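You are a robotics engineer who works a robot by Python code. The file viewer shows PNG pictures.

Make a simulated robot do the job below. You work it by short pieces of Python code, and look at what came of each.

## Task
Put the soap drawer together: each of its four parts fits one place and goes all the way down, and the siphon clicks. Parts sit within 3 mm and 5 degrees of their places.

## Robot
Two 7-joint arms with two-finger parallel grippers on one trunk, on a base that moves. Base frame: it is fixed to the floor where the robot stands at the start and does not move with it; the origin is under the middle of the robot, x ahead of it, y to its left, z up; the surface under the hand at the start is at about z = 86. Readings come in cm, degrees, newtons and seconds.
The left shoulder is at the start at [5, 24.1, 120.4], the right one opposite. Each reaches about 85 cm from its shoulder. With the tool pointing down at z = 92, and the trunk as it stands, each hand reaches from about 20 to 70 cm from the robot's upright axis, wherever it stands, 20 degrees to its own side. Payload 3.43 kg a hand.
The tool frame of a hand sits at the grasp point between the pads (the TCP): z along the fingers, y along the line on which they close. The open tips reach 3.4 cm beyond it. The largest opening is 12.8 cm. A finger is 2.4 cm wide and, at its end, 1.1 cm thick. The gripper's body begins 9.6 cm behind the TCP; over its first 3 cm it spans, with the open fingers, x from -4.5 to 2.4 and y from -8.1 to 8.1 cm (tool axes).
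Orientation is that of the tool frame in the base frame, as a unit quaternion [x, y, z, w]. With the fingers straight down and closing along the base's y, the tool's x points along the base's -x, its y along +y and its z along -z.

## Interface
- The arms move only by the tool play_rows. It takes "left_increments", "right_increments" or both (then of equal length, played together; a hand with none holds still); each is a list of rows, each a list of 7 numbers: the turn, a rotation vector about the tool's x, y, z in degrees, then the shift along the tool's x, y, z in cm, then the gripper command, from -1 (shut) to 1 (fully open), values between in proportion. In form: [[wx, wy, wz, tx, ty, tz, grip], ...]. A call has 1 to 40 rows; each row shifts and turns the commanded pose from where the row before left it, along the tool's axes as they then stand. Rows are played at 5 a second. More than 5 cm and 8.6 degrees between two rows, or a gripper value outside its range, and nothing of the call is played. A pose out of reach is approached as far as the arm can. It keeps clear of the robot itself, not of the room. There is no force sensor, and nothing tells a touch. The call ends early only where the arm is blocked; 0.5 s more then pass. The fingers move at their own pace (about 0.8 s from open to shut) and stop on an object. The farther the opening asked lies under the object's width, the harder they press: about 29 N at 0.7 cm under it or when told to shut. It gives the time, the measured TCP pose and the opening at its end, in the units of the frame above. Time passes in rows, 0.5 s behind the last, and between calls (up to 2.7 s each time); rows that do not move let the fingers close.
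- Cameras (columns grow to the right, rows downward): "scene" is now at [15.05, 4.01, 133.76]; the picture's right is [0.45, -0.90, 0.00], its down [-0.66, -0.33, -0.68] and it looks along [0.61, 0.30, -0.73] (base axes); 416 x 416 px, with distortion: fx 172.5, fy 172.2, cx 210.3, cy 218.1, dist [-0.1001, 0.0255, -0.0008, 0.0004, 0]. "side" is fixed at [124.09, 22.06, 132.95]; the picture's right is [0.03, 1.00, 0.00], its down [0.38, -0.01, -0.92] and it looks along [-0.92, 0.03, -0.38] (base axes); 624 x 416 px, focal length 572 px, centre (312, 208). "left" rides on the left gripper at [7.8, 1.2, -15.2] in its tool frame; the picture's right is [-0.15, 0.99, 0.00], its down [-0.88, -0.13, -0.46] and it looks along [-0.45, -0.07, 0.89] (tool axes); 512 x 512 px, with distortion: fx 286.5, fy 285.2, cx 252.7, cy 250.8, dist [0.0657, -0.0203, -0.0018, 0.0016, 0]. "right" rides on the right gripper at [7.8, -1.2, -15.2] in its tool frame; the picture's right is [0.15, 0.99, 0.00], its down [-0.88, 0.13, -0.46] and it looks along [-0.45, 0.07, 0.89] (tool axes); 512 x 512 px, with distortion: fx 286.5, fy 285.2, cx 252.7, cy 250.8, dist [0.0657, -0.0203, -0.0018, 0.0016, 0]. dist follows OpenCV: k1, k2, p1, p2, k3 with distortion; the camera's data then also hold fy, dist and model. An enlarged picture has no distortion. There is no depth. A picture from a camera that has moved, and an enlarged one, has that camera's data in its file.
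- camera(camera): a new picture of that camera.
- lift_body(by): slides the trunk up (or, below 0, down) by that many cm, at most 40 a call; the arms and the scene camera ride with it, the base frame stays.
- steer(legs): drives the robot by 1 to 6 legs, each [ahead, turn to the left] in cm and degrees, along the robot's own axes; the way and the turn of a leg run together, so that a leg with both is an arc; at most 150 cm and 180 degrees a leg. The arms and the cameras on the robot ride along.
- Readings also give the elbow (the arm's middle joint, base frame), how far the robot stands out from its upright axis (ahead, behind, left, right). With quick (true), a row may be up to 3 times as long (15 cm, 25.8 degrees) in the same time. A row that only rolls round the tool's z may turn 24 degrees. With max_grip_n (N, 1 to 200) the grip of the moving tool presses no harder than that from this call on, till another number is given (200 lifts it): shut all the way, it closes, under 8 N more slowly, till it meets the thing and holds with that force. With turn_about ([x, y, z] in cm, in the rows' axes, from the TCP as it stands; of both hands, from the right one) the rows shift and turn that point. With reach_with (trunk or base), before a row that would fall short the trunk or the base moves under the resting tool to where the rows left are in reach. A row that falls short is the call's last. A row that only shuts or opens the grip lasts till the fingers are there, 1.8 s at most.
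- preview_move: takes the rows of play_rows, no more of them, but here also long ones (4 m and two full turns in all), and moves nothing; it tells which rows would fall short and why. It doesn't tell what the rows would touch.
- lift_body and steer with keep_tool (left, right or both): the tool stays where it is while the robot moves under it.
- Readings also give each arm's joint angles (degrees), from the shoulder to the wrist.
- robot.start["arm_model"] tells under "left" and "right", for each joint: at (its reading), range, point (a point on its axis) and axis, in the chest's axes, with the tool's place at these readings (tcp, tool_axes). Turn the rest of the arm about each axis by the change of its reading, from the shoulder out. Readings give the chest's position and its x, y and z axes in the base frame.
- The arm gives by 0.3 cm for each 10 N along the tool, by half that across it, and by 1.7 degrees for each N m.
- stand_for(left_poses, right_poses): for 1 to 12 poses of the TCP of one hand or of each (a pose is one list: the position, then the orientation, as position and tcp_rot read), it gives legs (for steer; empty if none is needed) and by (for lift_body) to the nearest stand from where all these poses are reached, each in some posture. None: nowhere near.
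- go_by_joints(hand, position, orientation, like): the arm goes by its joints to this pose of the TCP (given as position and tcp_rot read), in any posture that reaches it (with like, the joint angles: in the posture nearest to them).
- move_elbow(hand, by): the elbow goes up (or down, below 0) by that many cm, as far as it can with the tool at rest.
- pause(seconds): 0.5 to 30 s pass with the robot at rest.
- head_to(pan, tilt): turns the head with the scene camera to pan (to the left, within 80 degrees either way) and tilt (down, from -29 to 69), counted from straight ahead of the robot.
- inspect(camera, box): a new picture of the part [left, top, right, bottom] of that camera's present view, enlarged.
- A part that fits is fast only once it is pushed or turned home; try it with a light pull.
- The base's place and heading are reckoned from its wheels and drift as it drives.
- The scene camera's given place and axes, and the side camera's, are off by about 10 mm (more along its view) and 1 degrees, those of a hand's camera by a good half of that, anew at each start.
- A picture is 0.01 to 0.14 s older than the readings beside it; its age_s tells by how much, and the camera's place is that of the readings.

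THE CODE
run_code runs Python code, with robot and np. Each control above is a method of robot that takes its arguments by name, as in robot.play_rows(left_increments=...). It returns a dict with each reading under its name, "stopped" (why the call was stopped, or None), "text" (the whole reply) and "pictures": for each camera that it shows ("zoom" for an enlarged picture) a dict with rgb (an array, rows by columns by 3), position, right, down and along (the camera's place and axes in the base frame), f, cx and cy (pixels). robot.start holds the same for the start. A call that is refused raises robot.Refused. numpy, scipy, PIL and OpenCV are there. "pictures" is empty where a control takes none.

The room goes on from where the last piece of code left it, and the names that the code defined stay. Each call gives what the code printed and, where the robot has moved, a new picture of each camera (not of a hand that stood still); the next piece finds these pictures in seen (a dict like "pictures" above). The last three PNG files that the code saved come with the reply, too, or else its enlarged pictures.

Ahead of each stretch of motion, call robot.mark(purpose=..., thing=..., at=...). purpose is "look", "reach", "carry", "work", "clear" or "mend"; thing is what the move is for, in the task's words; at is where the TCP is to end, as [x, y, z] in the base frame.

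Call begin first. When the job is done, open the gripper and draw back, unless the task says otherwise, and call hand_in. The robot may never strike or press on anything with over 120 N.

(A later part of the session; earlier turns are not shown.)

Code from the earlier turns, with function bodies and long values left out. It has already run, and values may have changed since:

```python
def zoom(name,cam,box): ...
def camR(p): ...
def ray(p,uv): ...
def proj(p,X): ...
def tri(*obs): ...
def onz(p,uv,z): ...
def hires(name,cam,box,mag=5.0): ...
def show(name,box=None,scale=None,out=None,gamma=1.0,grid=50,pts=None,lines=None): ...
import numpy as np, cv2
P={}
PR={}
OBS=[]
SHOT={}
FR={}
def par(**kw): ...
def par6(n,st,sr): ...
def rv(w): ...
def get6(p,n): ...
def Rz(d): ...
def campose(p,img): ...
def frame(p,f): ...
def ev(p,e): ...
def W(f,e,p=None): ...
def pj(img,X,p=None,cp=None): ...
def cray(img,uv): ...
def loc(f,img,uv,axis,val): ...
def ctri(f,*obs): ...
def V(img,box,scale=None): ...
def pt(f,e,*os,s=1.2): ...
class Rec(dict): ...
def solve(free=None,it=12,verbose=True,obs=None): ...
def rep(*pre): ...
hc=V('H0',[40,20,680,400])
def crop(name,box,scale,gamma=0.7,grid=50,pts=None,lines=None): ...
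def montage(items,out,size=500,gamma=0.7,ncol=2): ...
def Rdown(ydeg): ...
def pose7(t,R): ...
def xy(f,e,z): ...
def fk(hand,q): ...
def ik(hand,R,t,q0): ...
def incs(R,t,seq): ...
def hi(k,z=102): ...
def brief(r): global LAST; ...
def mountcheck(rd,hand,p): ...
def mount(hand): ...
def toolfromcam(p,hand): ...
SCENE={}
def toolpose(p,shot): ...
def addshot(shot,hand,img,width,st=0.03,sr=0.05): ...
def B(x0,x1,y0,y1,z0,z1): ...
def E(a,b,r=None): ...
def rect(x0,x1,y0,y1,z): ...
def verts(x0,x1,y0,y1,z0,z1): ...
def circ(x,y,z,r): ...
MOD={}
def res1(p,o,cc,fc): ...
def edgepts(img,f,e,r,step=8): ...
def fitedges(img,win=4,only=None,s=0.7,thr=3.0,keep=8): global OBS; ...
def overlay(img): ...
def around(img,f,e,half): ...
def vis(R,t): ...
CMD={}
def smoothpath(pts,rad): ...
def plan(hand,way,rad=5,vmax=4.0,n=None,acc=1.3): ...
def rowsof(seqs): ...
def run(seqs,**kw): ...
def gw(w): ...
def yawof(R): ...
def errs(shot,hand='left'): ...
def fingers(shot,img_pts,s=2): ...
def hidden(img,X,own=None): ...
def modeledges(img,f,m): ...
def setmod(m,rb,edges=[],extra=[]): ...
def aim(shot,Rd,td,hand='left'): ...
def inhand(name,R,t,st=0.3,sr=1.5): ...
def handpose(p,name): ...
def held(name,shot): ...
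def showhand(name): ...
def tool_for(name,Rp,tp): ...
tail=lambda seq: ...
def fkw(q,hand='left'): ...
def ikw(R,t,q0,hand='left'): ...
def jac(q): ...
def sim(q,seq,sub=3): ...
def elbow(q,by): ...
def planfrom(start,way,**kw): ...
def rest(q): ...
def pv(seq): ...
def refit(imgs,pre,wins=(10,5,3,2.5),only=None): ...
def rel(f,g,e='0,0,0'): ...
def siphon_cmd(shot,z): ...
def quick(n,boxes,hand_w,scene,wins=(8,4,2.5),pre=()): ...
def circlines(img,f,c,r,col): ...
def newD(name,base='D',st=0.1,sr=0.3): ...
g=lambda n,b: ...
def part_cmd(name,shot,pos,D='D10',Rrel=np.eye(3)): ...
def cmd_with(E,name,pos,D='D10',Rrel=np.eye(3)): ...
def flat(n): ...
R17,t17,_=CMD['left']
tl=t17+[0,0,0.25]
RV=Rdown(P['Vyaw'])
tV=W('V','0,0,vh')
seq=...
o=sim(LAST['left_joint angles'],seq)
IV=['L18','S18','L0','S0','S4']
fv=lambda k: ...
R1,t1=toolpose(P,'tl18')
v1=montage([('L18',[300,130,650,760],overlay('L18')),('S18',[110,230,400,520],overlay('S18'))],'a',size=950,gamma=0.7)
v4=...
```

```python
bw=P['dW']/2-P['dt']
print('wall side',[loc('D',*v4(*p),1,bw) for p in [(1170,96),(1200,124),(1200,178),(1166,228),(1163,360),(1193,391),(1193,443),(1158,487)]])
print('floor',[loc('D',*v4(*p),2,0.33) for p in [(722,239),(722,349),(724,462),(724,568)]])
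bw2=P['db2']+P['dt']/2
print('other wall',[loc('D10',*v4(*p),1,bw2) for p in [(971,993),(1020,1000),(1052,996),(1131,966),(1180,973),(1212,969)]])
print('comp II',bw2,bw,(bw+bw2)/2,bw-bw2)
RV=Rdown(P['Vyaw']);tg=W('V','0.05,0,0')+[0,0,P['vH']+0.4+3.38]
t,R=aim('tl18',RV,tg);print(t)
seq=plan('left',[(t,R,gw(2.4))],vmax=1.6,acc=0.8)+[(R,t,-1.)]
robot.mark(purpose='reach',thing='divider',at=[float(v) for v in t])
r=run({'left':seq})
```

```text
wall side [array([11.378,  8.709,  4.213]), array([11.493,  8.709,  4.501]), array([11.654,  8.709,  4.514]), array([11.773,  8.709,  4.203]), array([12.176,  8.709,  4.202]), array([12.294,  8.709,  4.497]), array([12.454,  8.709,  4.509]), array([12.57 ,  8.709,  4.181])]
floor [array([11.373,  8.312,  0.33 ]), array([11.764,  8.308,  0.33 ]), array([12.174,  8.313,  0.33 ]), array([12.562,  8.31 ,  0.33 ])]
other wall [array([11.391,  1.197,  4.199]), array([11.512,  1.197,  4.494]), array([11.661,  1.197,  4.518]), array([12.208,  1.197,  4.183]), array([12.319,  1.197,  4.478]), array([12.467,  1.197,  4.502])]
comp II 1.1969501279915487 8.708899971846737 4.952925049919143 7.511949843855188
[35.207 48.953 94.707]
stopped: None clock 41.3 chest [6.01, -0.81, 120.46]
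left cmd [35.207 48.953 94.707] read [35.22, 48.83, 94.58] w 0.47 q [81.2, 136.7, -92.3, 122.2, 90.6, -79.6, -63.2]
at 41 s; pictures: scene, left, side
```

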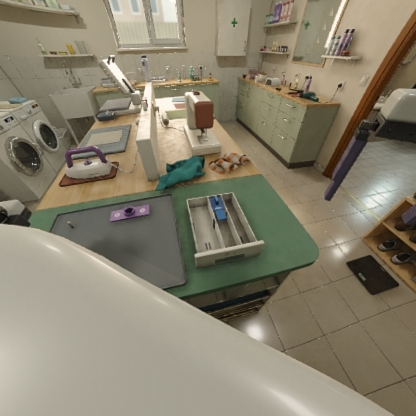

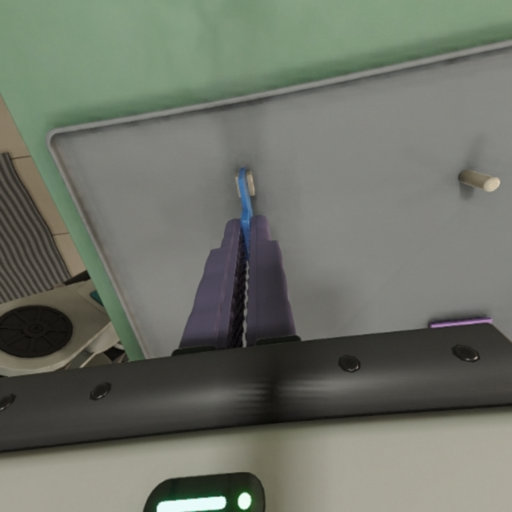

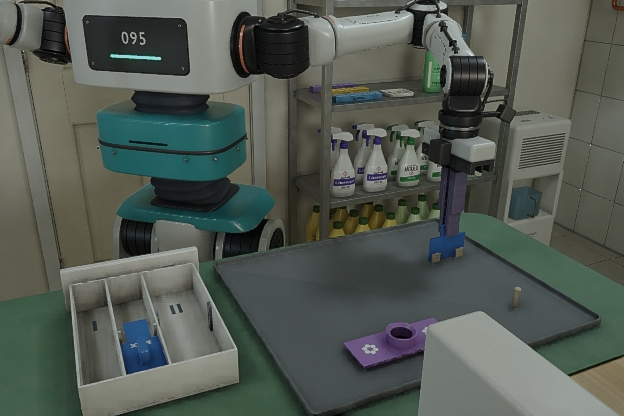

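```python
hires('L19','left',[200,150,300,270],mag=6);hires('S19','side',[405,205,505,270],mag=6)
addshot('tl19','left','L19',0.47,st=0.06);errs('tl19')
R1,t1=toolpose(P,'tl19');inhand('hV',Rdown(0).T,[0,0,t1[2]-P['Tz']])
for i in ['L19','S19']: SCENE[i]=[(held('hV','tl19'),'V'),('tl19','hand')]
refit(['L19','S19'],('tl19_','hV_'),wins=(10,6,3,2.5));showhand('hV')
v1=montage([('L19',None,overlay('L19')),('S19',[110,80,400,370],overlay('S19'))],'a',size=800,gamma=0.7)
Rh,th=tool_for('hV',frame(P,'D17')[0],W('D17','11.975,4.95,5.6'));th=th+[0.02,0.1,0]
R0,t0,_=CMD['left']
seq=plan('left',[(np.r_[t0[:2],100.3],R0,-1),(np.array([49,33,101.5]),Rh,-1),(np.r_[th[:2],102],Rh,-1),(th,Rh,-1)],rad=[2.8,14,2.0],acc=0.8,vmax=4.0)
Cx=np.array(LAST['chest axes']).T;Cp=np.array(LAST['chest position'])
print(len(seq),th,pv(seq+[(Rh,th-[0,0,5.5],0)]));o=sim(LAST['left_joint angles'],seq);print(np.c_[[s[1] for s in seq],o].round(1))
```

```text
L19 4 (716, 598, 3) 1705
S19 1 (416, 624, 3) 3429
tl19 given-cmd [ 0.05  -0.158 -0.137] fit-cmd [ 0.05  -0.158 -0.137] rot [ 0.175 -0.156 -0.221]
[3, 4]
hV origin in tool [ 0.05  -0.018  8.066] axes [[-0.0052, 1.0, 0.0005], [1.0, 0.0052, 0.0004], [0.0004, 0.0005, -1.0]]
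19 [57.272  6.806 99.746] every row is in reach
[[  35.2   49.    95.2   81.1  136.9  -91.2  122.1   91.5  -80.5  -63.4    0. ]
 [  35.2   49.    96.4   80.9  137.3  -88.7  122.1   92.9  -82.4  -63.6    0. ]
 [  35.3   48.9   98.4   80.5  137.6  -84.6  122.1   95.2  -85.5  -63.7    0. ]
 [  36.4   47.5  100.3   79.8  135.4  -79.9  122.9   97.4  -88.5  -60.4    0. ]
 [  38.7   44.9  100.6   78.9  130.2  -77.7  124.5   97.9  -89.1  -53.7    0. ]
 [  41.3   41.9  100.8   77.9  123.7  -75.3  125.3   98.   -90.   -46.6    0. ]
 [  43.7   39.   101.    77.   116.6  -72.8  125.2   97.8  -91.2  -39.8    0. ]
 [  45.9   35.8  101.2   76.4  109.1  -70.5  124.8   97.4  -92.9  -33.1    0. ]
 [  47.9   32.5  101.4   76.1  101.5  -68.6  124.    96.6  -94.9  -26.5    0. ]
 [  49.6   29.1  101.5   76.2   93.6  -67.3  122.8   95.6  -97.1  -20.2    0. ]
 [  51.1   25.5  101.6   76.7   85.7  -66.6  121.1   94.4  -99.2  -14.4    0. ]
 [  52.5   21.9  101.7   77.6   77.8  -66.6  118.9   93.2 -101.1   -9.2    0. ]
 [  53.7   18.3  101.8   78.5   70.1  -67.1  116.1   91.9 -102.6   -4.6    0. ]
 [  54.8   14.6  101.9   79.6   62.5  -67.9  112.4   90.5 -103.7   -1.     0. ]
 [  55.9   11.3  101.9   80.6   55.9  -68.8  108.4   89.2 -104.4    1.4    0. ]
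 [  56.7    8.7  102.    81.4   50.9  -69.5  104.8   88.2 -104.7    2.7    0. ]
 [  57.2    7.1  101.2   81.1   47.9  -70.4  102.6   87.  -103.9    3.2    0. ]
 [  57.3    6.8  100.1   80.1   47.6  -71.   102.4   85.9 -102.7    3.2    0. ]
 [  57.3    6.8   99.7   79.7   47.7  -71.2  102.5   85.5 -102.3    3.1    0. ]]
at 41 s; pictures: scene, side, a.png
```

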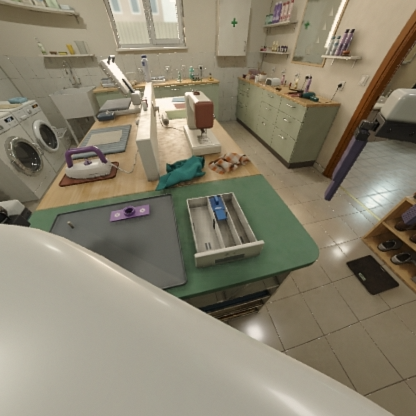

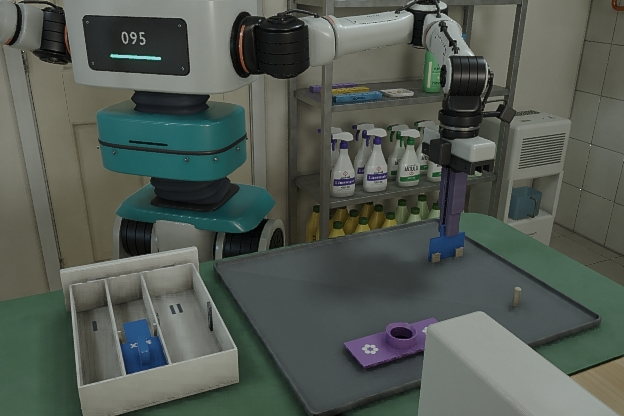

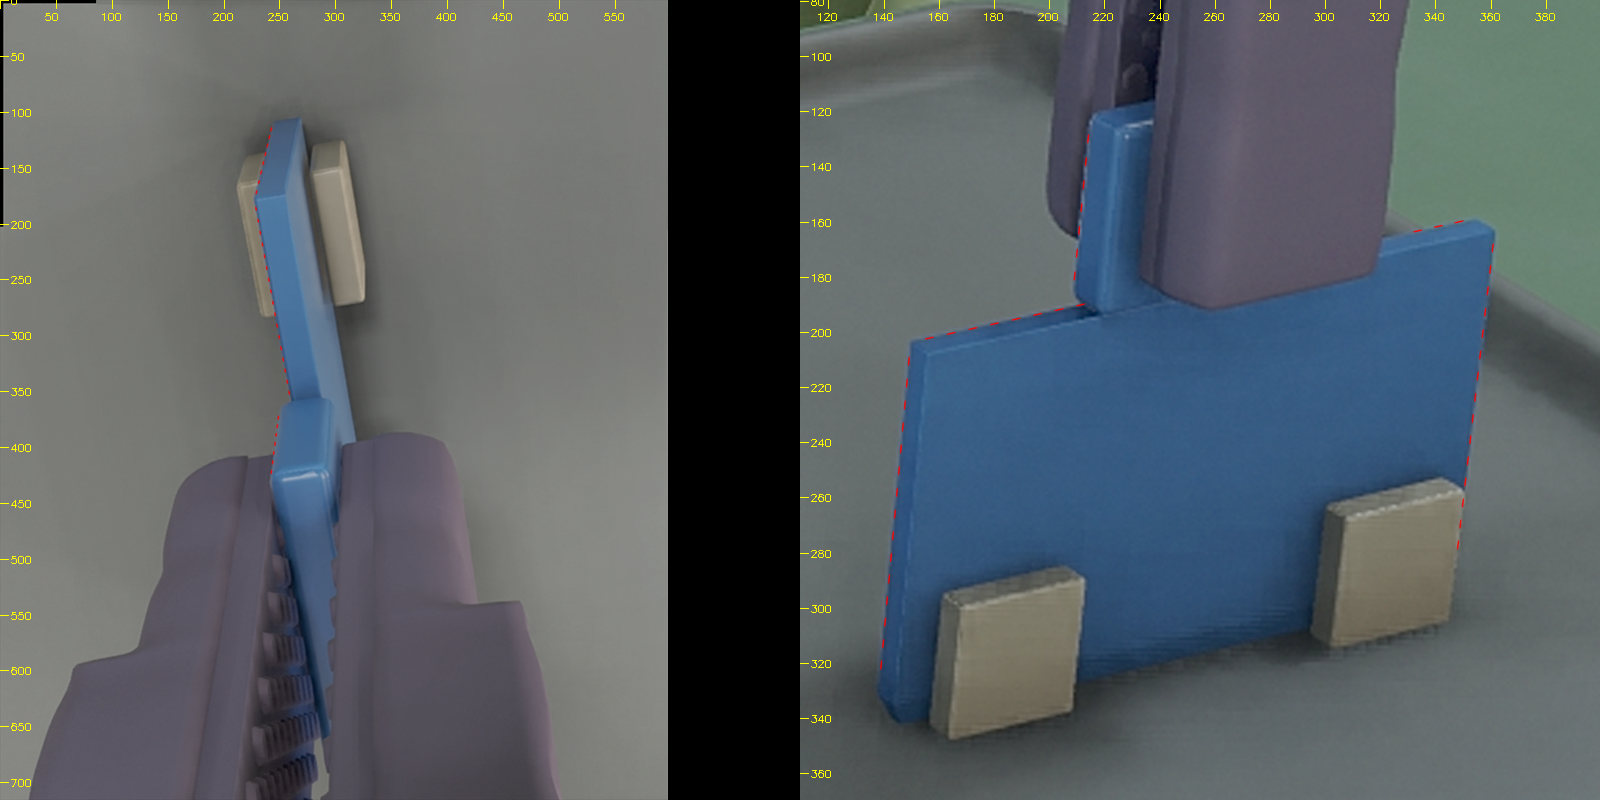

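```python
robot.mark(purpose='carry',thing='divider',at=[float(v) for v in th])
r=run({'left':seq})
def placed(name,D,pos,Rrel=np.eye(3),st=0.3,sr=1.):
    par6(name,st,sr)
    FR[name]=lambda p:(lambda R,t,dR,dt:(R@Rrel@dR,t+R@(dt+np.array(pos))))(*FR[D](p),*get6(p,name))
newD('D20','D17');flat('D20');placed('S20','D20',[20.485,-1.5,0.645]);placed('N20','D20',[-1.29,0.02,0.1])
inhand('hV2',*handpose(P,'hV'),st=0.15,sr=1.0)
MOD['V']['edges']=[E('-vt/2,vW/2,vH','vt/2,vW/2,vH')]
quick(20,{'left':[90,100,420,330],'side':[55,255,240,400],'scene':[183,188,275,275],'right':[385,90,512,280]},0.47,[('D20','D'),('S20','S'),('N20','N'),('hV2','V')],pre=('D20_','hV2_','S20_','N20_'),wins=(10,6,3,2.5))
rep('D20','hV2','S20','N20');f='hV2@tl20';print('divider in drawer',*rel(f,'D20'));showhand('hV2')
v2=montage([('L20',None,overlay('L20')),('S20',[450,0,1000,550],overlay('S20')),('H20',None,overlay('H20')),('R20',None,overlay('R20'))],'b',size=850,gamma=0.7)
```

```text
stopped: None clock 45.4 chest [6.0, -0.93, 121.09]
left cmd [57.272  6.806 99.746] read [57.2, 6.63, 99.69] w 0.47 q [80.0, 47.9, -72.7, 102.4, 85.8, -101.0, 3.1]
L20 20 (1382, 1972, 3) 1731
S20 6 (862, 1105, 3) 3396
H20 4 (523, 552, 3) 1008
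R20 6 (1136, 758, 3) 1756
[43, 41, 31, 32]
tl20 given-cmd [-0.025 -0.257 -0.027] fit-cmd [-0.056 -0.127 -0.003] rot [-0.161  0.279  0.004]
L20 rms px 0.45; S20 rms px 0.53; H20 rms px 0.38; R20 rms px 0.35; 
D20_tx=0.005(0.01) D20_rx=0.007(0.02) D20_ty=-0.002(0.00) D20_ry=-0.037(0.01) D20_tz=0.001(0.00) D20_rz=-0.015(0.01)
hV2_tx=0.005(0.01) hV2_rx=-0.313(0.14) hV2_ty=-0.039(0.01) hV2_ry=0.079(0.11) hV2_tz=-0.045(0.01) hV2_rz=0.354(0.10)
S20_tx=0.001(0.00) S20_rx=0.149(0.10) S20_ty=0.013(0.01) S20_ry=-0.024(0.05) S20_tz=0.012(0.01) S20_rz=0.138(0.04)
N20_tx=0.002(0.02) N20_rx=0.010(0.05) N20_ty=0.017(0.01) N20_ry=0.063(0.24) N20_tz=0.012(0.01) N20_rz=-0.020(0.05)
divider in drawer [11.889  4.894  5.551] [-0.368  0.434  0.374]
hV2 origin in tool [ 0.01  -0.013  8.111] axes [[0.001, 1.0, 0.0019], [1.0, -0.001, 0.0059], [0.0059, 0.0019, -1.0]]
at 45 s; pictures: scene, left, side, b.png
```

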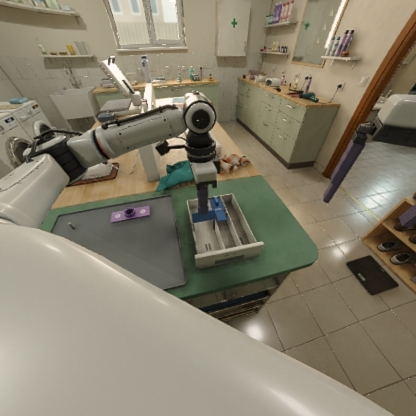

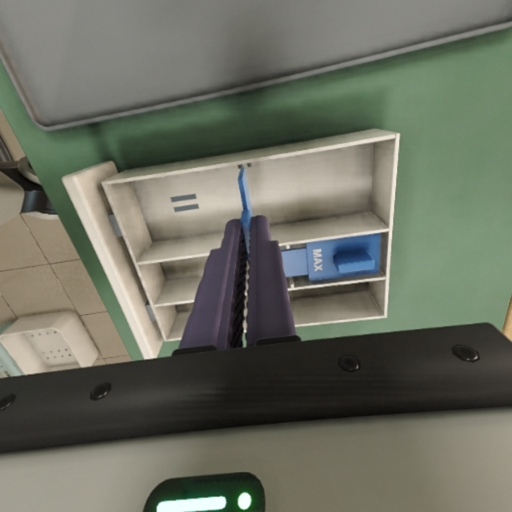

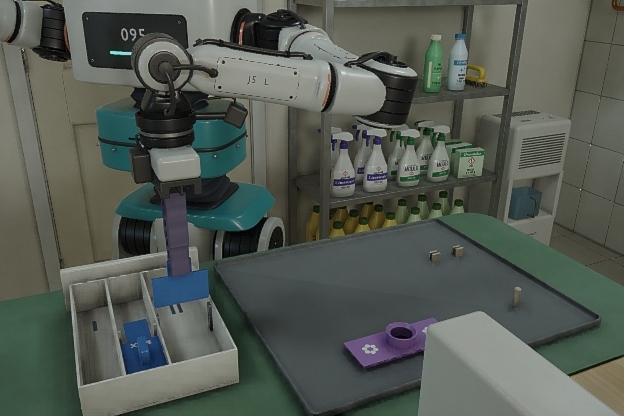

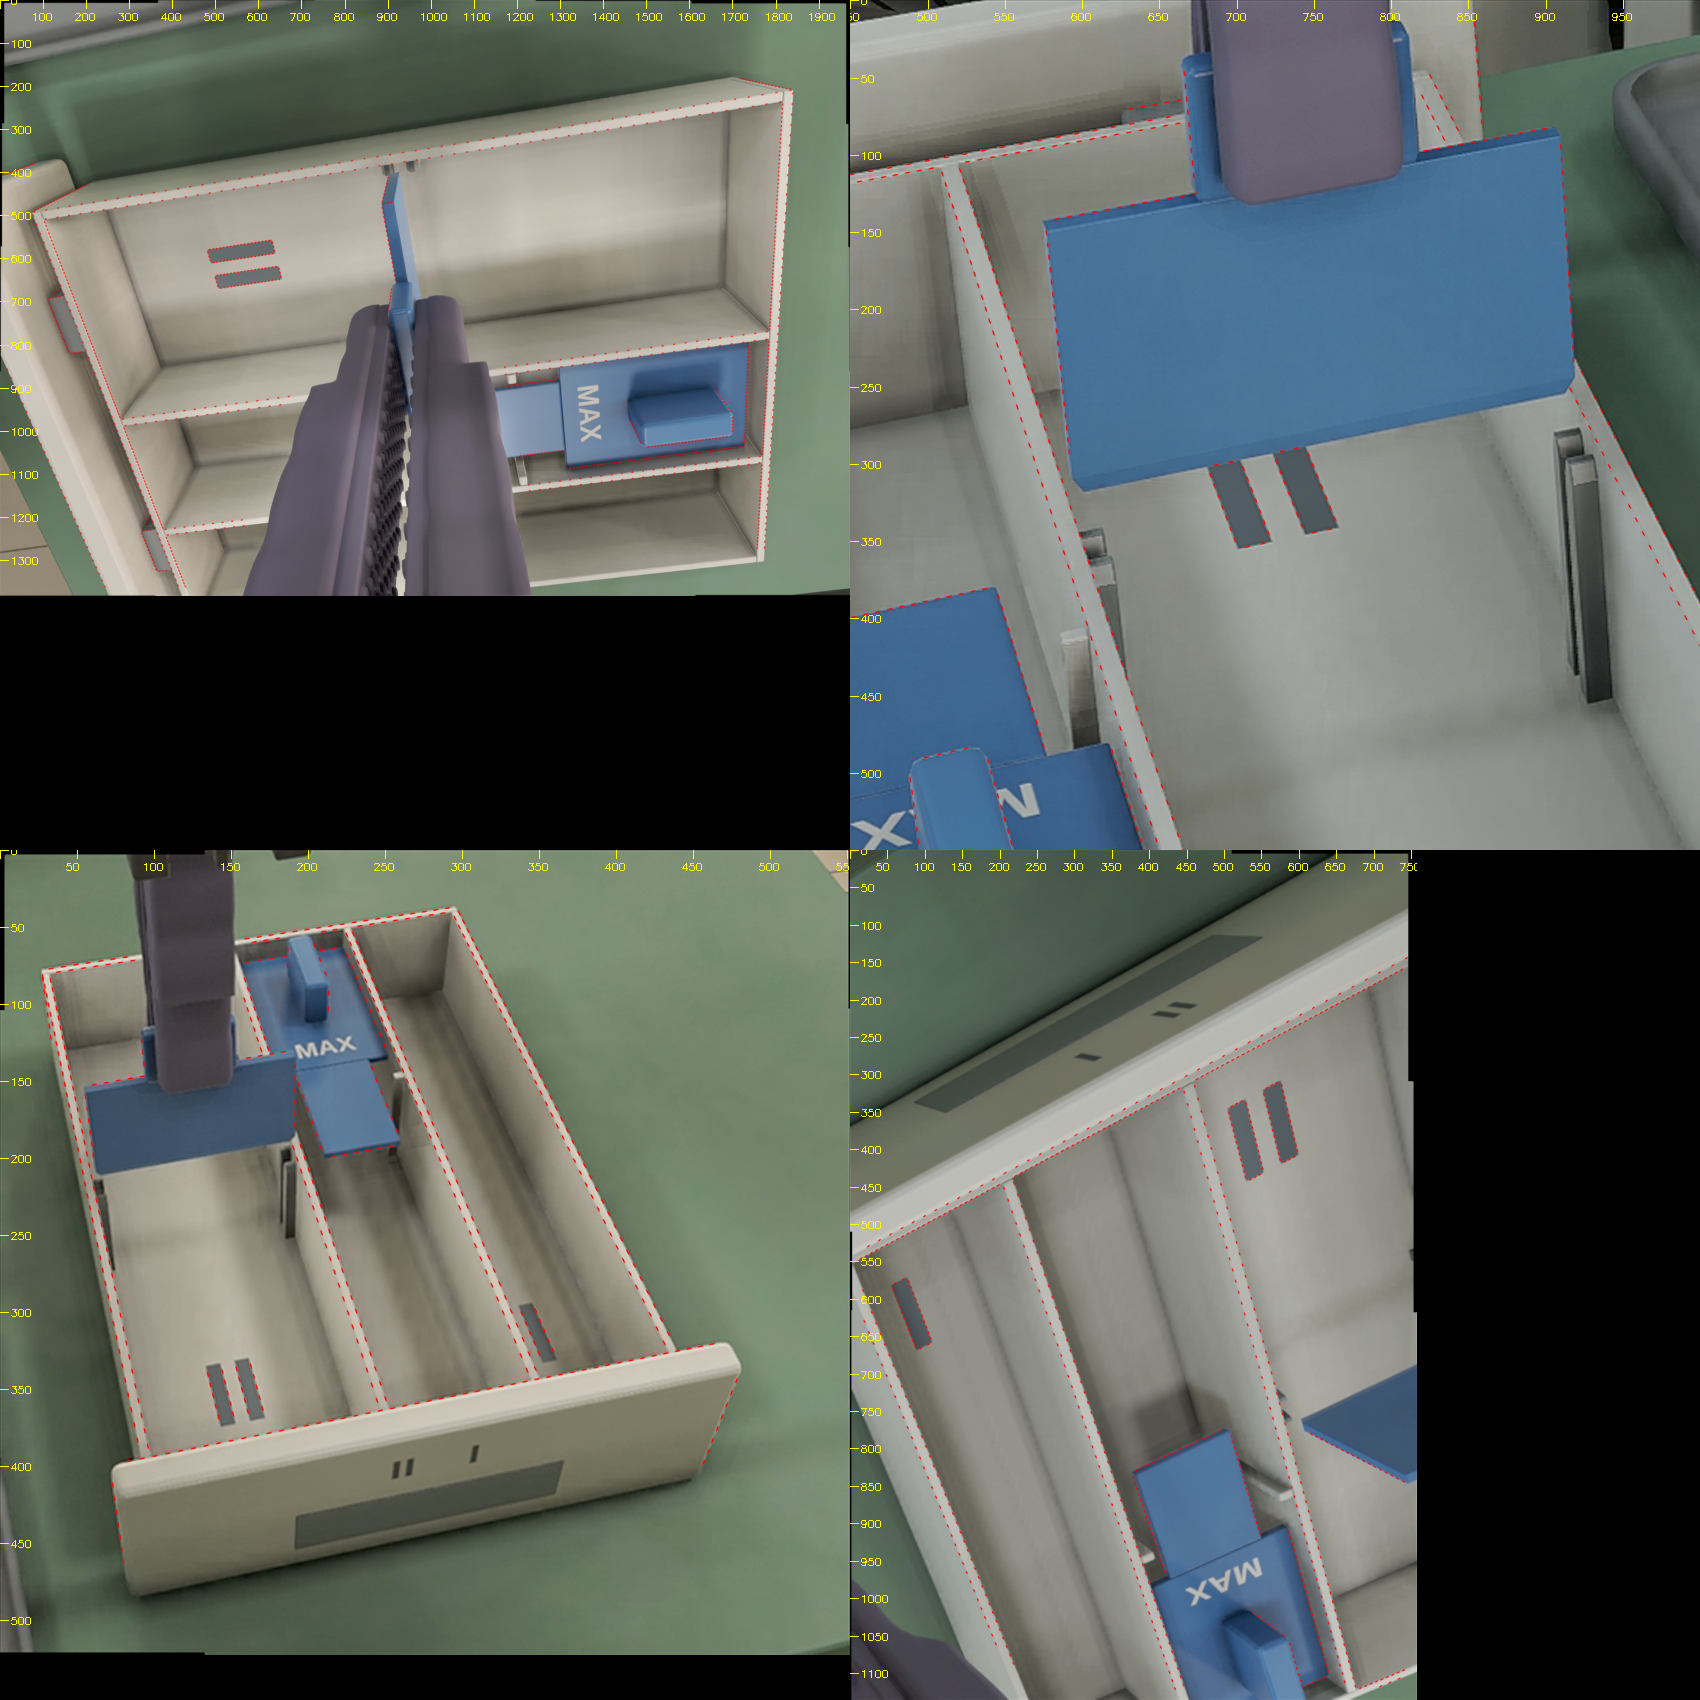

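```python
seq=[]
for z in (5.35,5.05,4.7,4.3,3.9):
    t,R=part_cmd('hV2','tl20',[11.975,4.955,z],'D20');seq.append((R,t,-1))
robot.mark(purpose='carry',thing='divider',at=[float(v) for v in part_cmd('hV2','tl20',[11.975,4.955,0.4],'D20')[0]])
r=run({'left':seq})
newD('D21','D20');flat('D21');inhand('hV3',*handpose(P,'hV2'),st=0.15,sr=1.0)
quick(21,{'left':[130,110,370,290],'side':[130,255,240,380]},0.47,[('D21','D'),('hV3','V')],pre=('D21_','hV3_'),wins=(10,6,3,2.5))
rep('D21','hV3');f='hV3@tl21';print('divider in drawer',*rel(f,'D21'))
v2=montage([('L21',around('L21',f,'0,2,3',300),overlay('L21')),('S21',None,overlay('S21'))],'b',size=850,gamma=0.7)
```

```text
stopped: None clock 46.8 chest [5.99, -0.93, 121.09]
left cmd [57.291  6.822 98.095] read [57.24, 6.73, 97.93] w 0.47 q [78.4, 47.8, -73.6, 102.6, 83.8, -99.6, 2.6]
L21 12 (1080, 1444, 3) 1729
S21 6 (743, 659, 3) 3396
[16, 16]
tl21 given-cmd [-0.008 -0.173  0.027] fit-cmd [-0.039 -0.165  0.045] rot [-0.074  0.165 -0.085]
L21 rms px 0.35; S21 rms px 0.5; 
D21_tx=-0.008(0.01) D21_rx=0.012(0.02) D21_ty=0.002(0.00) D21_ry=0.007(0.01) D21_tz=0.000(0.00) D21_rz=0.005(0.02)
hV3_tx=0.004(0.02) hV3_rx=-0.098(0.13) hV3_ty=0.011(0.01) hV3_ry=0.028(0.16) hV3_tz=-0.009(0.02) hV3_rz=0.113(0.20)
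divider in drawer [12.008  4.929  3.938] [-0.072 -0.116  0.018]
at 47 s; pictures: scene, left, side, b.png
```

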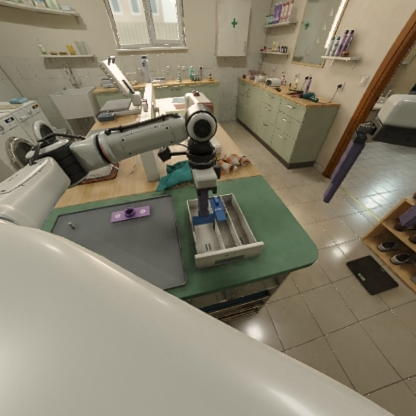

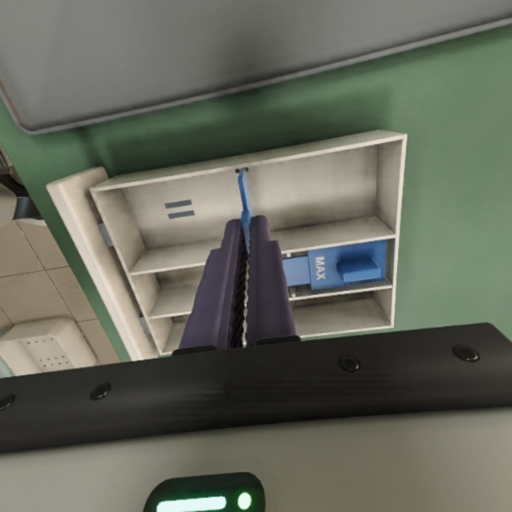

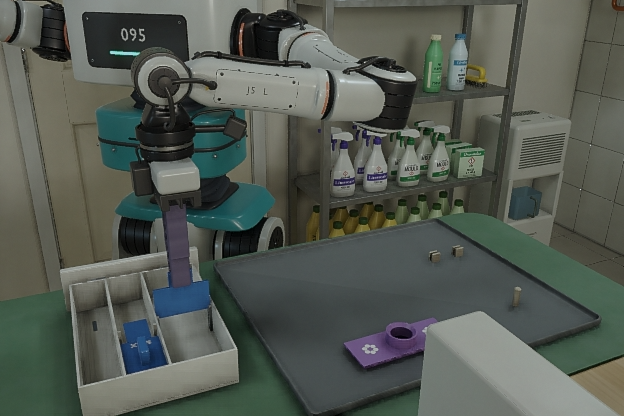

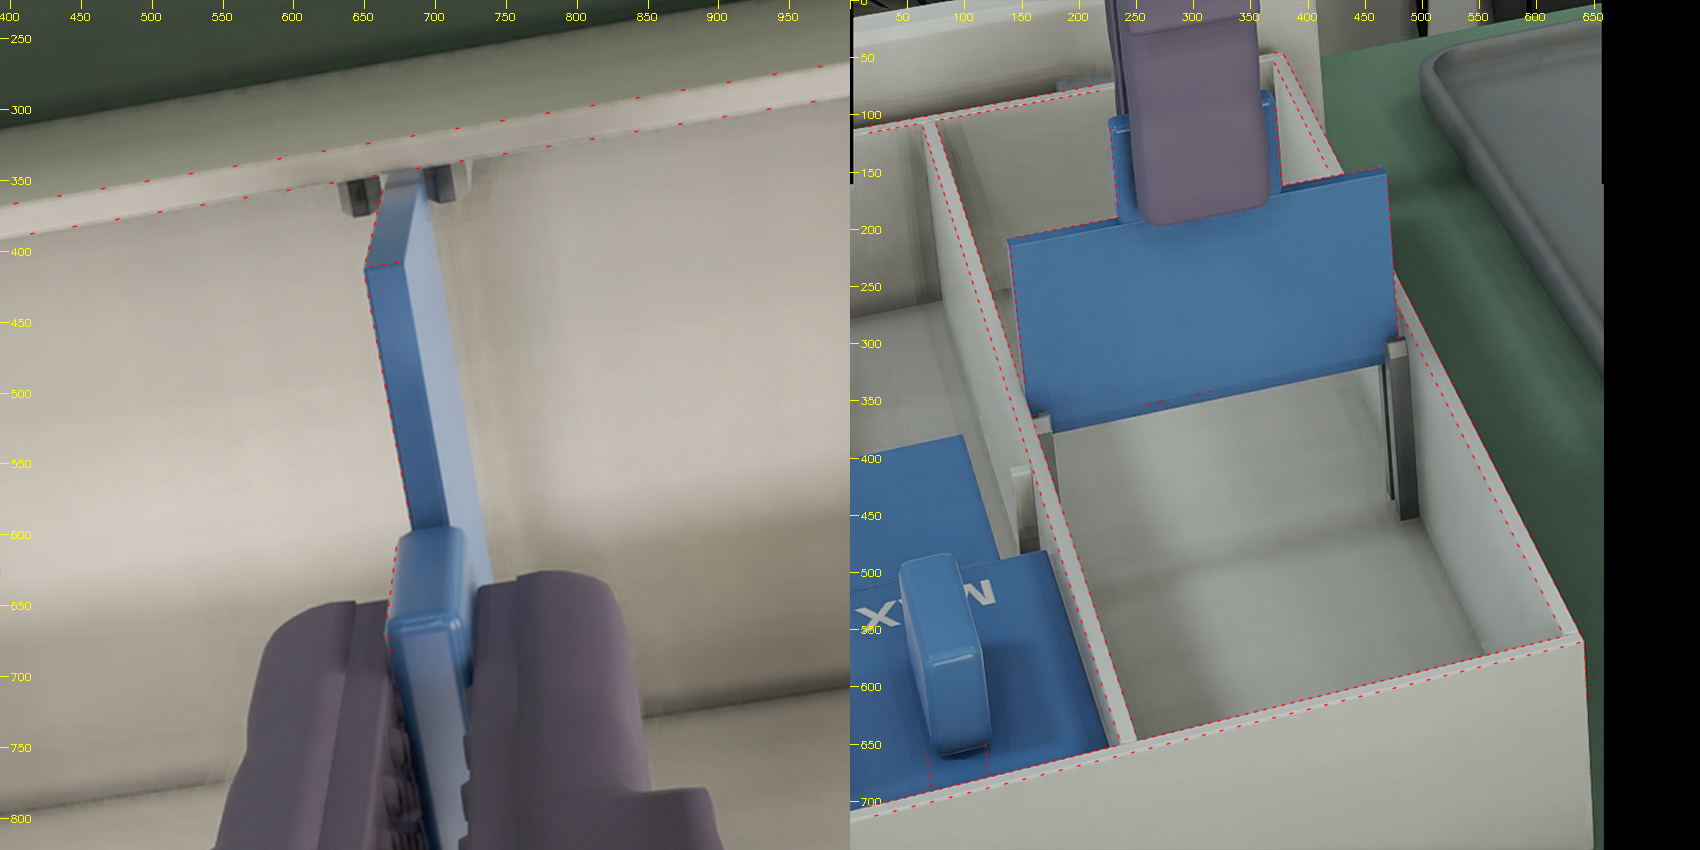

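```python
seq=[]
for z in (3.5,2.7,1.85,1.15,0.65,0.35,0.15):
    t,R=part_cmd('hV3','tl21',[11.975,4.955,z],'D21');seq.append((R,t,-1))
r=run({'left':seq})
newD('D22','D21');flat('D22');inhand('hV4',*handpose(P,'hV3'),st=0.15,sr=1.0)
quick(22,{'left':[130,110,370,290],'side':[130,255,240,380],'scene':[183,188,275,275]},0.47,[('D22','D'),('hV4','V')],pre=('D22_','hV4_'),wins=(10,6,3,2.5))
rep('D22','hV4');f='hV4@tl22';print('divider in drawer',*rel(f,'D22'))
v2=montage([('L22',around('L22',f,'0,2,3',300),overlay('L22')),('S22',None,overlay('S22'))],'b',size=850,gamma=0.7)
```

```text
stopped: None clock 48.3 chest [5.87, -0.98, 120.94]
left cmd [57.269  6.829 94.308] read [57.22, 6.66, 94.59] w 0.47 q [76.2, 48.3, -77.0, 102.4, 81.4, -94.9, 2.3]
L22 12 (1080, 1444, 3) 1729
S22 6 (743, 659, 3) 3396
H22 4 (523, 552, 3) 1008
[13, 11, 22]
tl22 given-cmd [-0.06  -0.144  0.289] fit-cmd [-0.032 -0.081  0.304] rot [-0.093 -0.066 -0.08 ]
L22 rms px 0.23; S22 rms px 0.39; H22 rms px 0.22; 
D22_tx=0.026(0.01) D22_rx=0.003(0.02) D22_ty=-0.002(0.00) D22_ry=0.009(0.02) D22_tz=-0.000(0.00) D22_rz=-0.078(0.02)
hV4_tx=0.011(0.03) hV4_rx=0.067(0.22) hV4_ty=-0.013(0.02) hV4_ry=-0.205(0.27) hV4_tz=0.013(0.02) hV4_rz=-0.029(0.25)
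divider in drawer [12.02   5.005  0.422] [-0.037 -0.422  0.054]
at 48 s; pictures: scene, left, side, b.png
```

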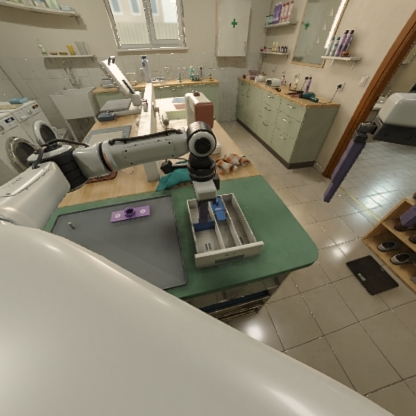

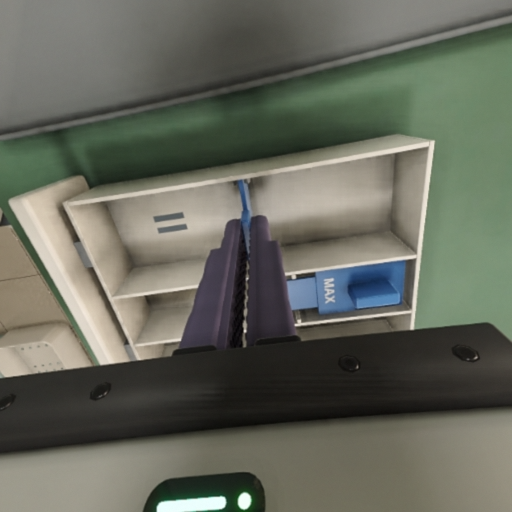

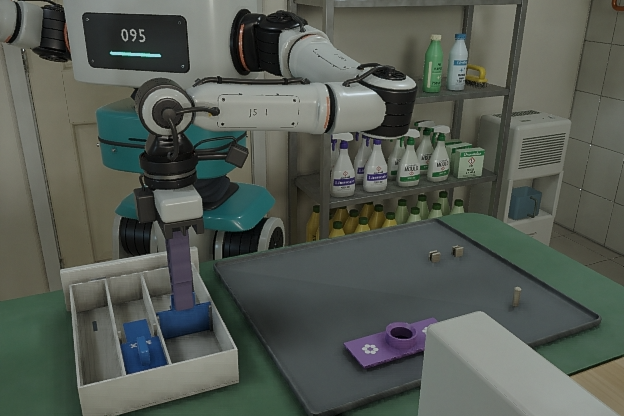

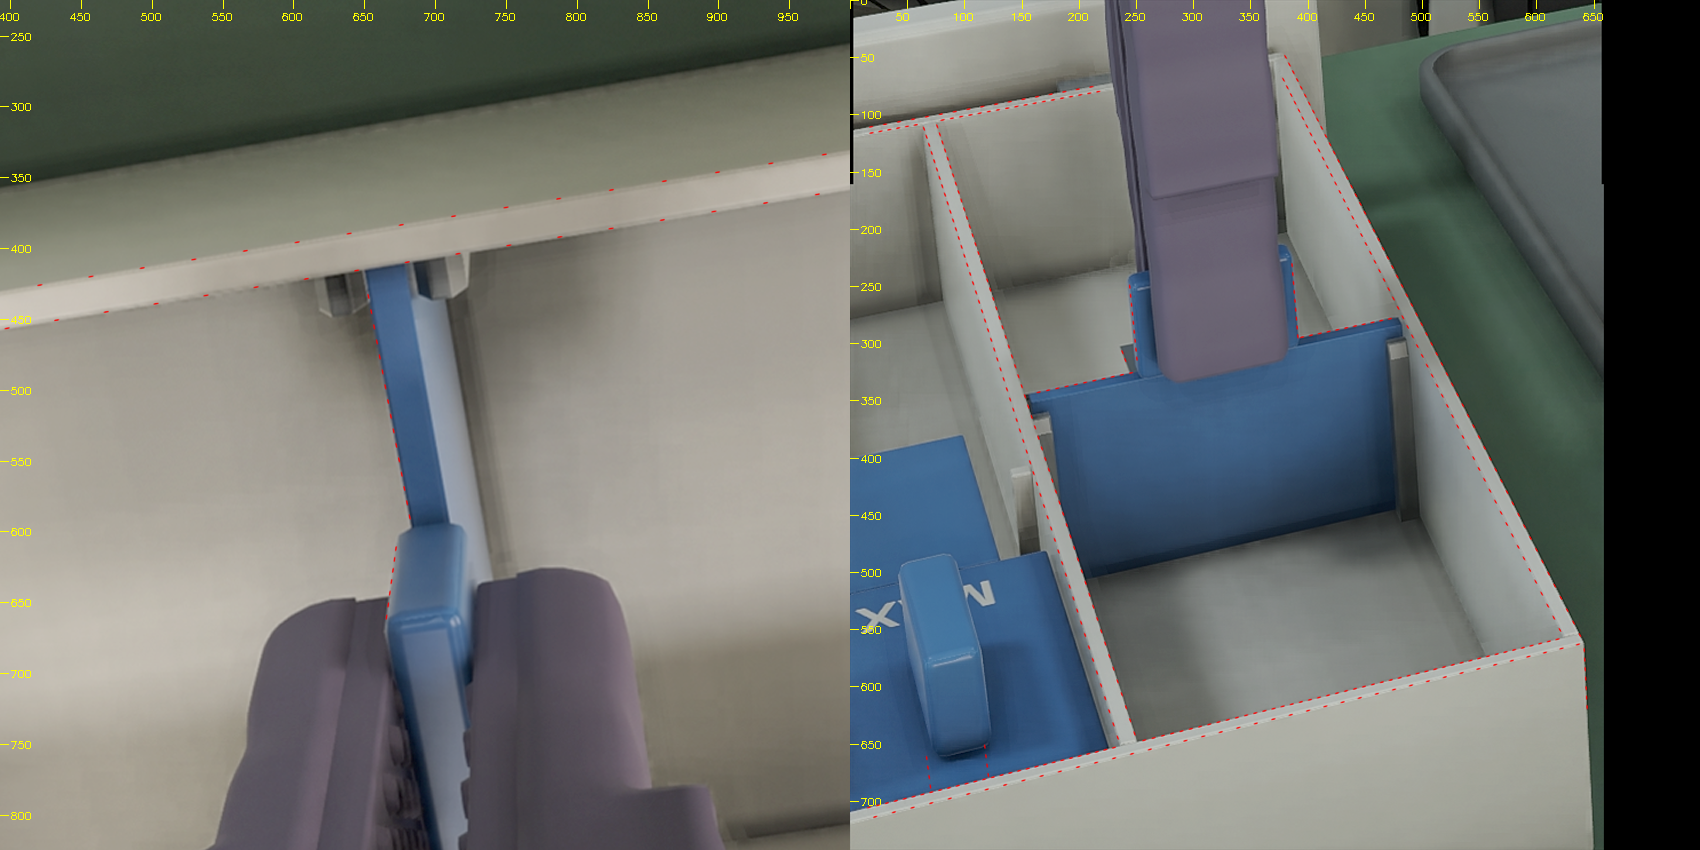

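```python
hires('S22c','side',[335,305,440,380],mag=6);SCENE['S22c']=[('C','C')]
hires('H22c','scene',[100,195,160,230],mag=6);SHOT['H22c']='th22';SCENE['H22c']=[('C','C')]
m1=montage([('R0',around('R0','C','-cL/2+0.5,-cW/2,0.5',50)),('L0',around('L0','C','-cL/2+0.5,-cW/2,0.5',50)),('L0',around('L0','C','cL/2-0.5,-cW/2,0.5',50)),('L11',around('L11','C','cL/2-0.5,-cW/2,0.5',70)),('L1',around('L1','C','-cL/2+0.5,-cW/2,0.5',50)),('L4',around('L4','C','-cL/2+0.5,-cW/2,0.5',50))],'a',size=500,gamma=0.5,ncol=3)
m2=montage([('S22c',None),('H22c',None)],'b',size=900,gamma=0.5)
m3=montage([('L11',around('L11','C','0,0,1',600))],'c',size=1100,gamma=0.6)
```

```text
S22c 4 (448, 633, 3) 3413
H22c 1 (416, 416, 3) 968
at 48 s; pictures: a.png, b.png, c.png
```

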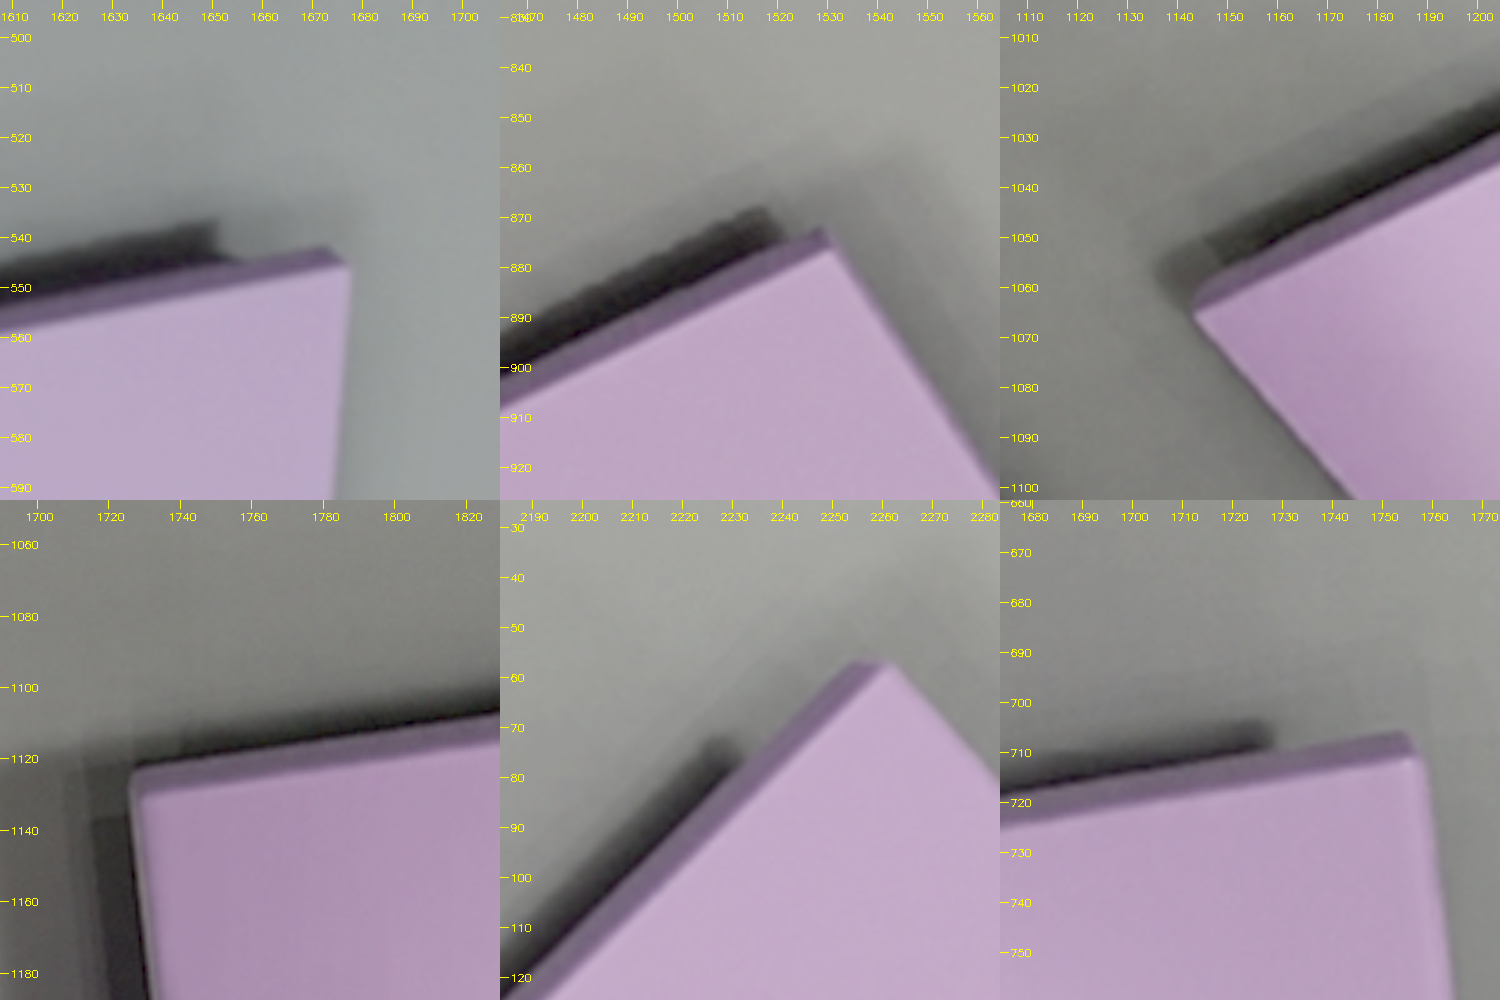

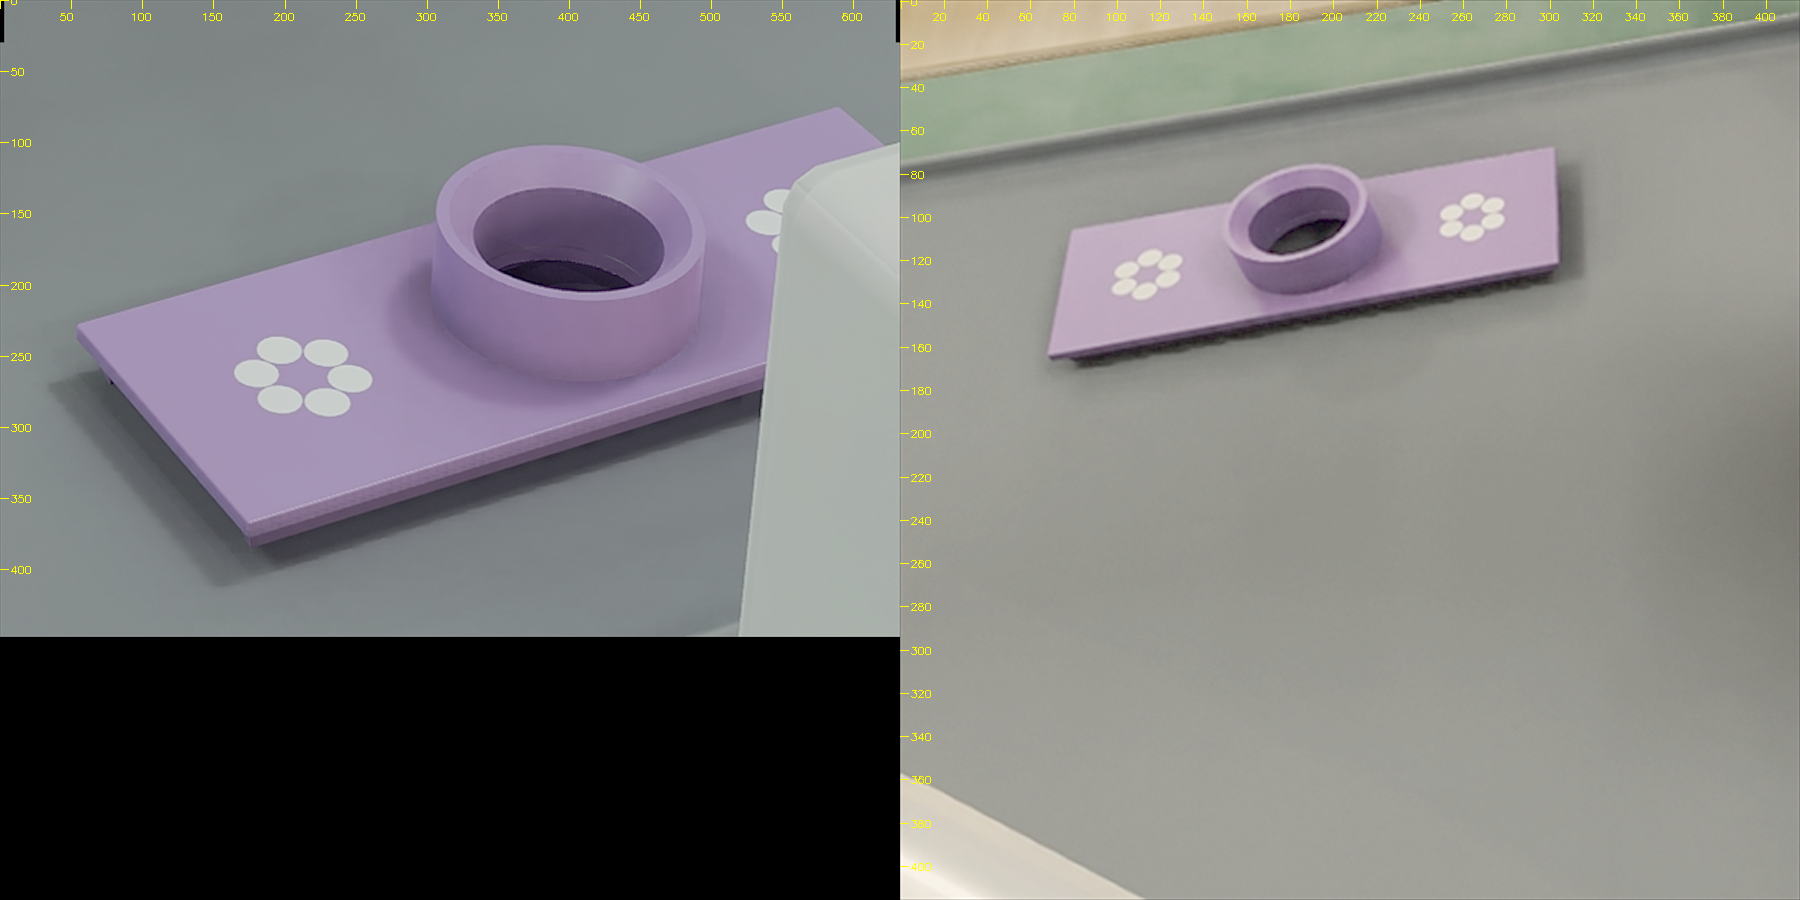

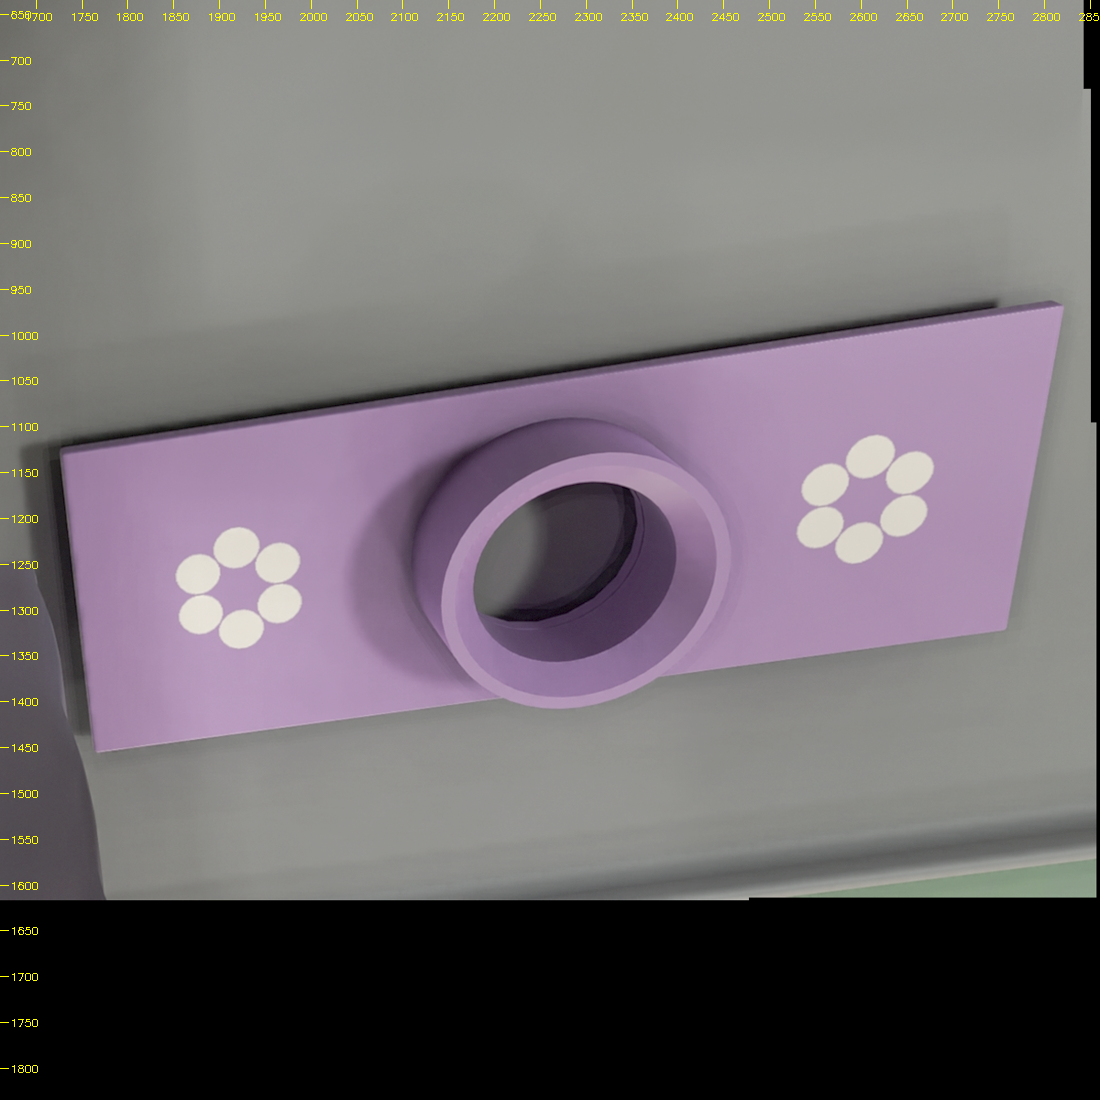

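```python
print('white post foot',[loc('w',*hc(*p),2,86.0) for p in [(812,30),(890,32)]]);rep('C','c','T')
R22_,t22,_=CMD['left'];tl=t22+[0,0,0.27]
robot.mark(purpose='clear',thing='divider',at=[float(v) for v in tl+[0,0,3]])
r=run({'left':[(R22_,tl,-1),(R22_,tl,gw(2.2))]})
Rg=Rdown(P['Cyaw']+90);tg=W('C','0,0,cH+0.22+3.38')+[0,0.1,0.03]
seq=plan('left',[(np.r_[tl[:2],99.6],R22_,gw(2.8)),(np.r_[tg[:2],97.5],Rg,gw(7.4)),(tg,Rg,gw(6.2))],rad=[2.6,3.5],acc=0.65,vmax=3.8)
print(len(seq),tg,pv(seq));print(np.array([np.r_[s[1],(s[2]+1)*6.4] for s in seq]).round(1))
```

```text
white post foot [array([82.678, 37.984, 86.   ]), array([84.758, 33.164, 86.   ])]
Cx=60.589(0.03) Cy=36.126(0.03) Cyaw=-66.903(0.05)
cL=14.685(0.01) cW=5.383(0.01) cH=0.766(0.07) cf=4.813(0.02) crh=2.287(0.07) cr=2.100(0.00) cri=1.400(-1.00) ct=0.250(-1.00) ccx=0.003(0.00) ccy=-0.008(0.00)
Tz=86.521(0.11)
stopped: None clock 49.0 chest [5.97, -0.92, 120.76]
left cmd [57.269  6.829 94.578] read [57.34, 6.77, 94.47] w 2.2 q [76.2, 48.3, -77.0, 102.5, 81.3, -94.9, 2.3]
16 [60.589 36.226 90.916] every row is in reach
[[57.3  6.8 95.   2.2]
 [57.3  6.8 96.   2.4]
 [57.3  6.9 97.7  2.6]
 [57.4  8.3 99.3  3. ]
 [57.8 11.3 99.3  3.5]
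 [58.2 14.9 99.   4.1]
 [58.6 18.7 98.8  4.7]
 [59.  22.4 98.5  5.2]
 [59.5 26.2 98.2  5.8]
 [59.9 30.  97.9  6.4]
 [60.3 33.5 97.6  7. ]
 [60.5 35.8 96.1  7.1]
 [60.6 36.2 93.8  6.7]
 [60.6 36.2 92.2  6.4]
 [60.6 36.2 91.2  6.3]
 [60.6 36.2 90.9  6.2]]
at 49 s; pictures: scene, left, side
```

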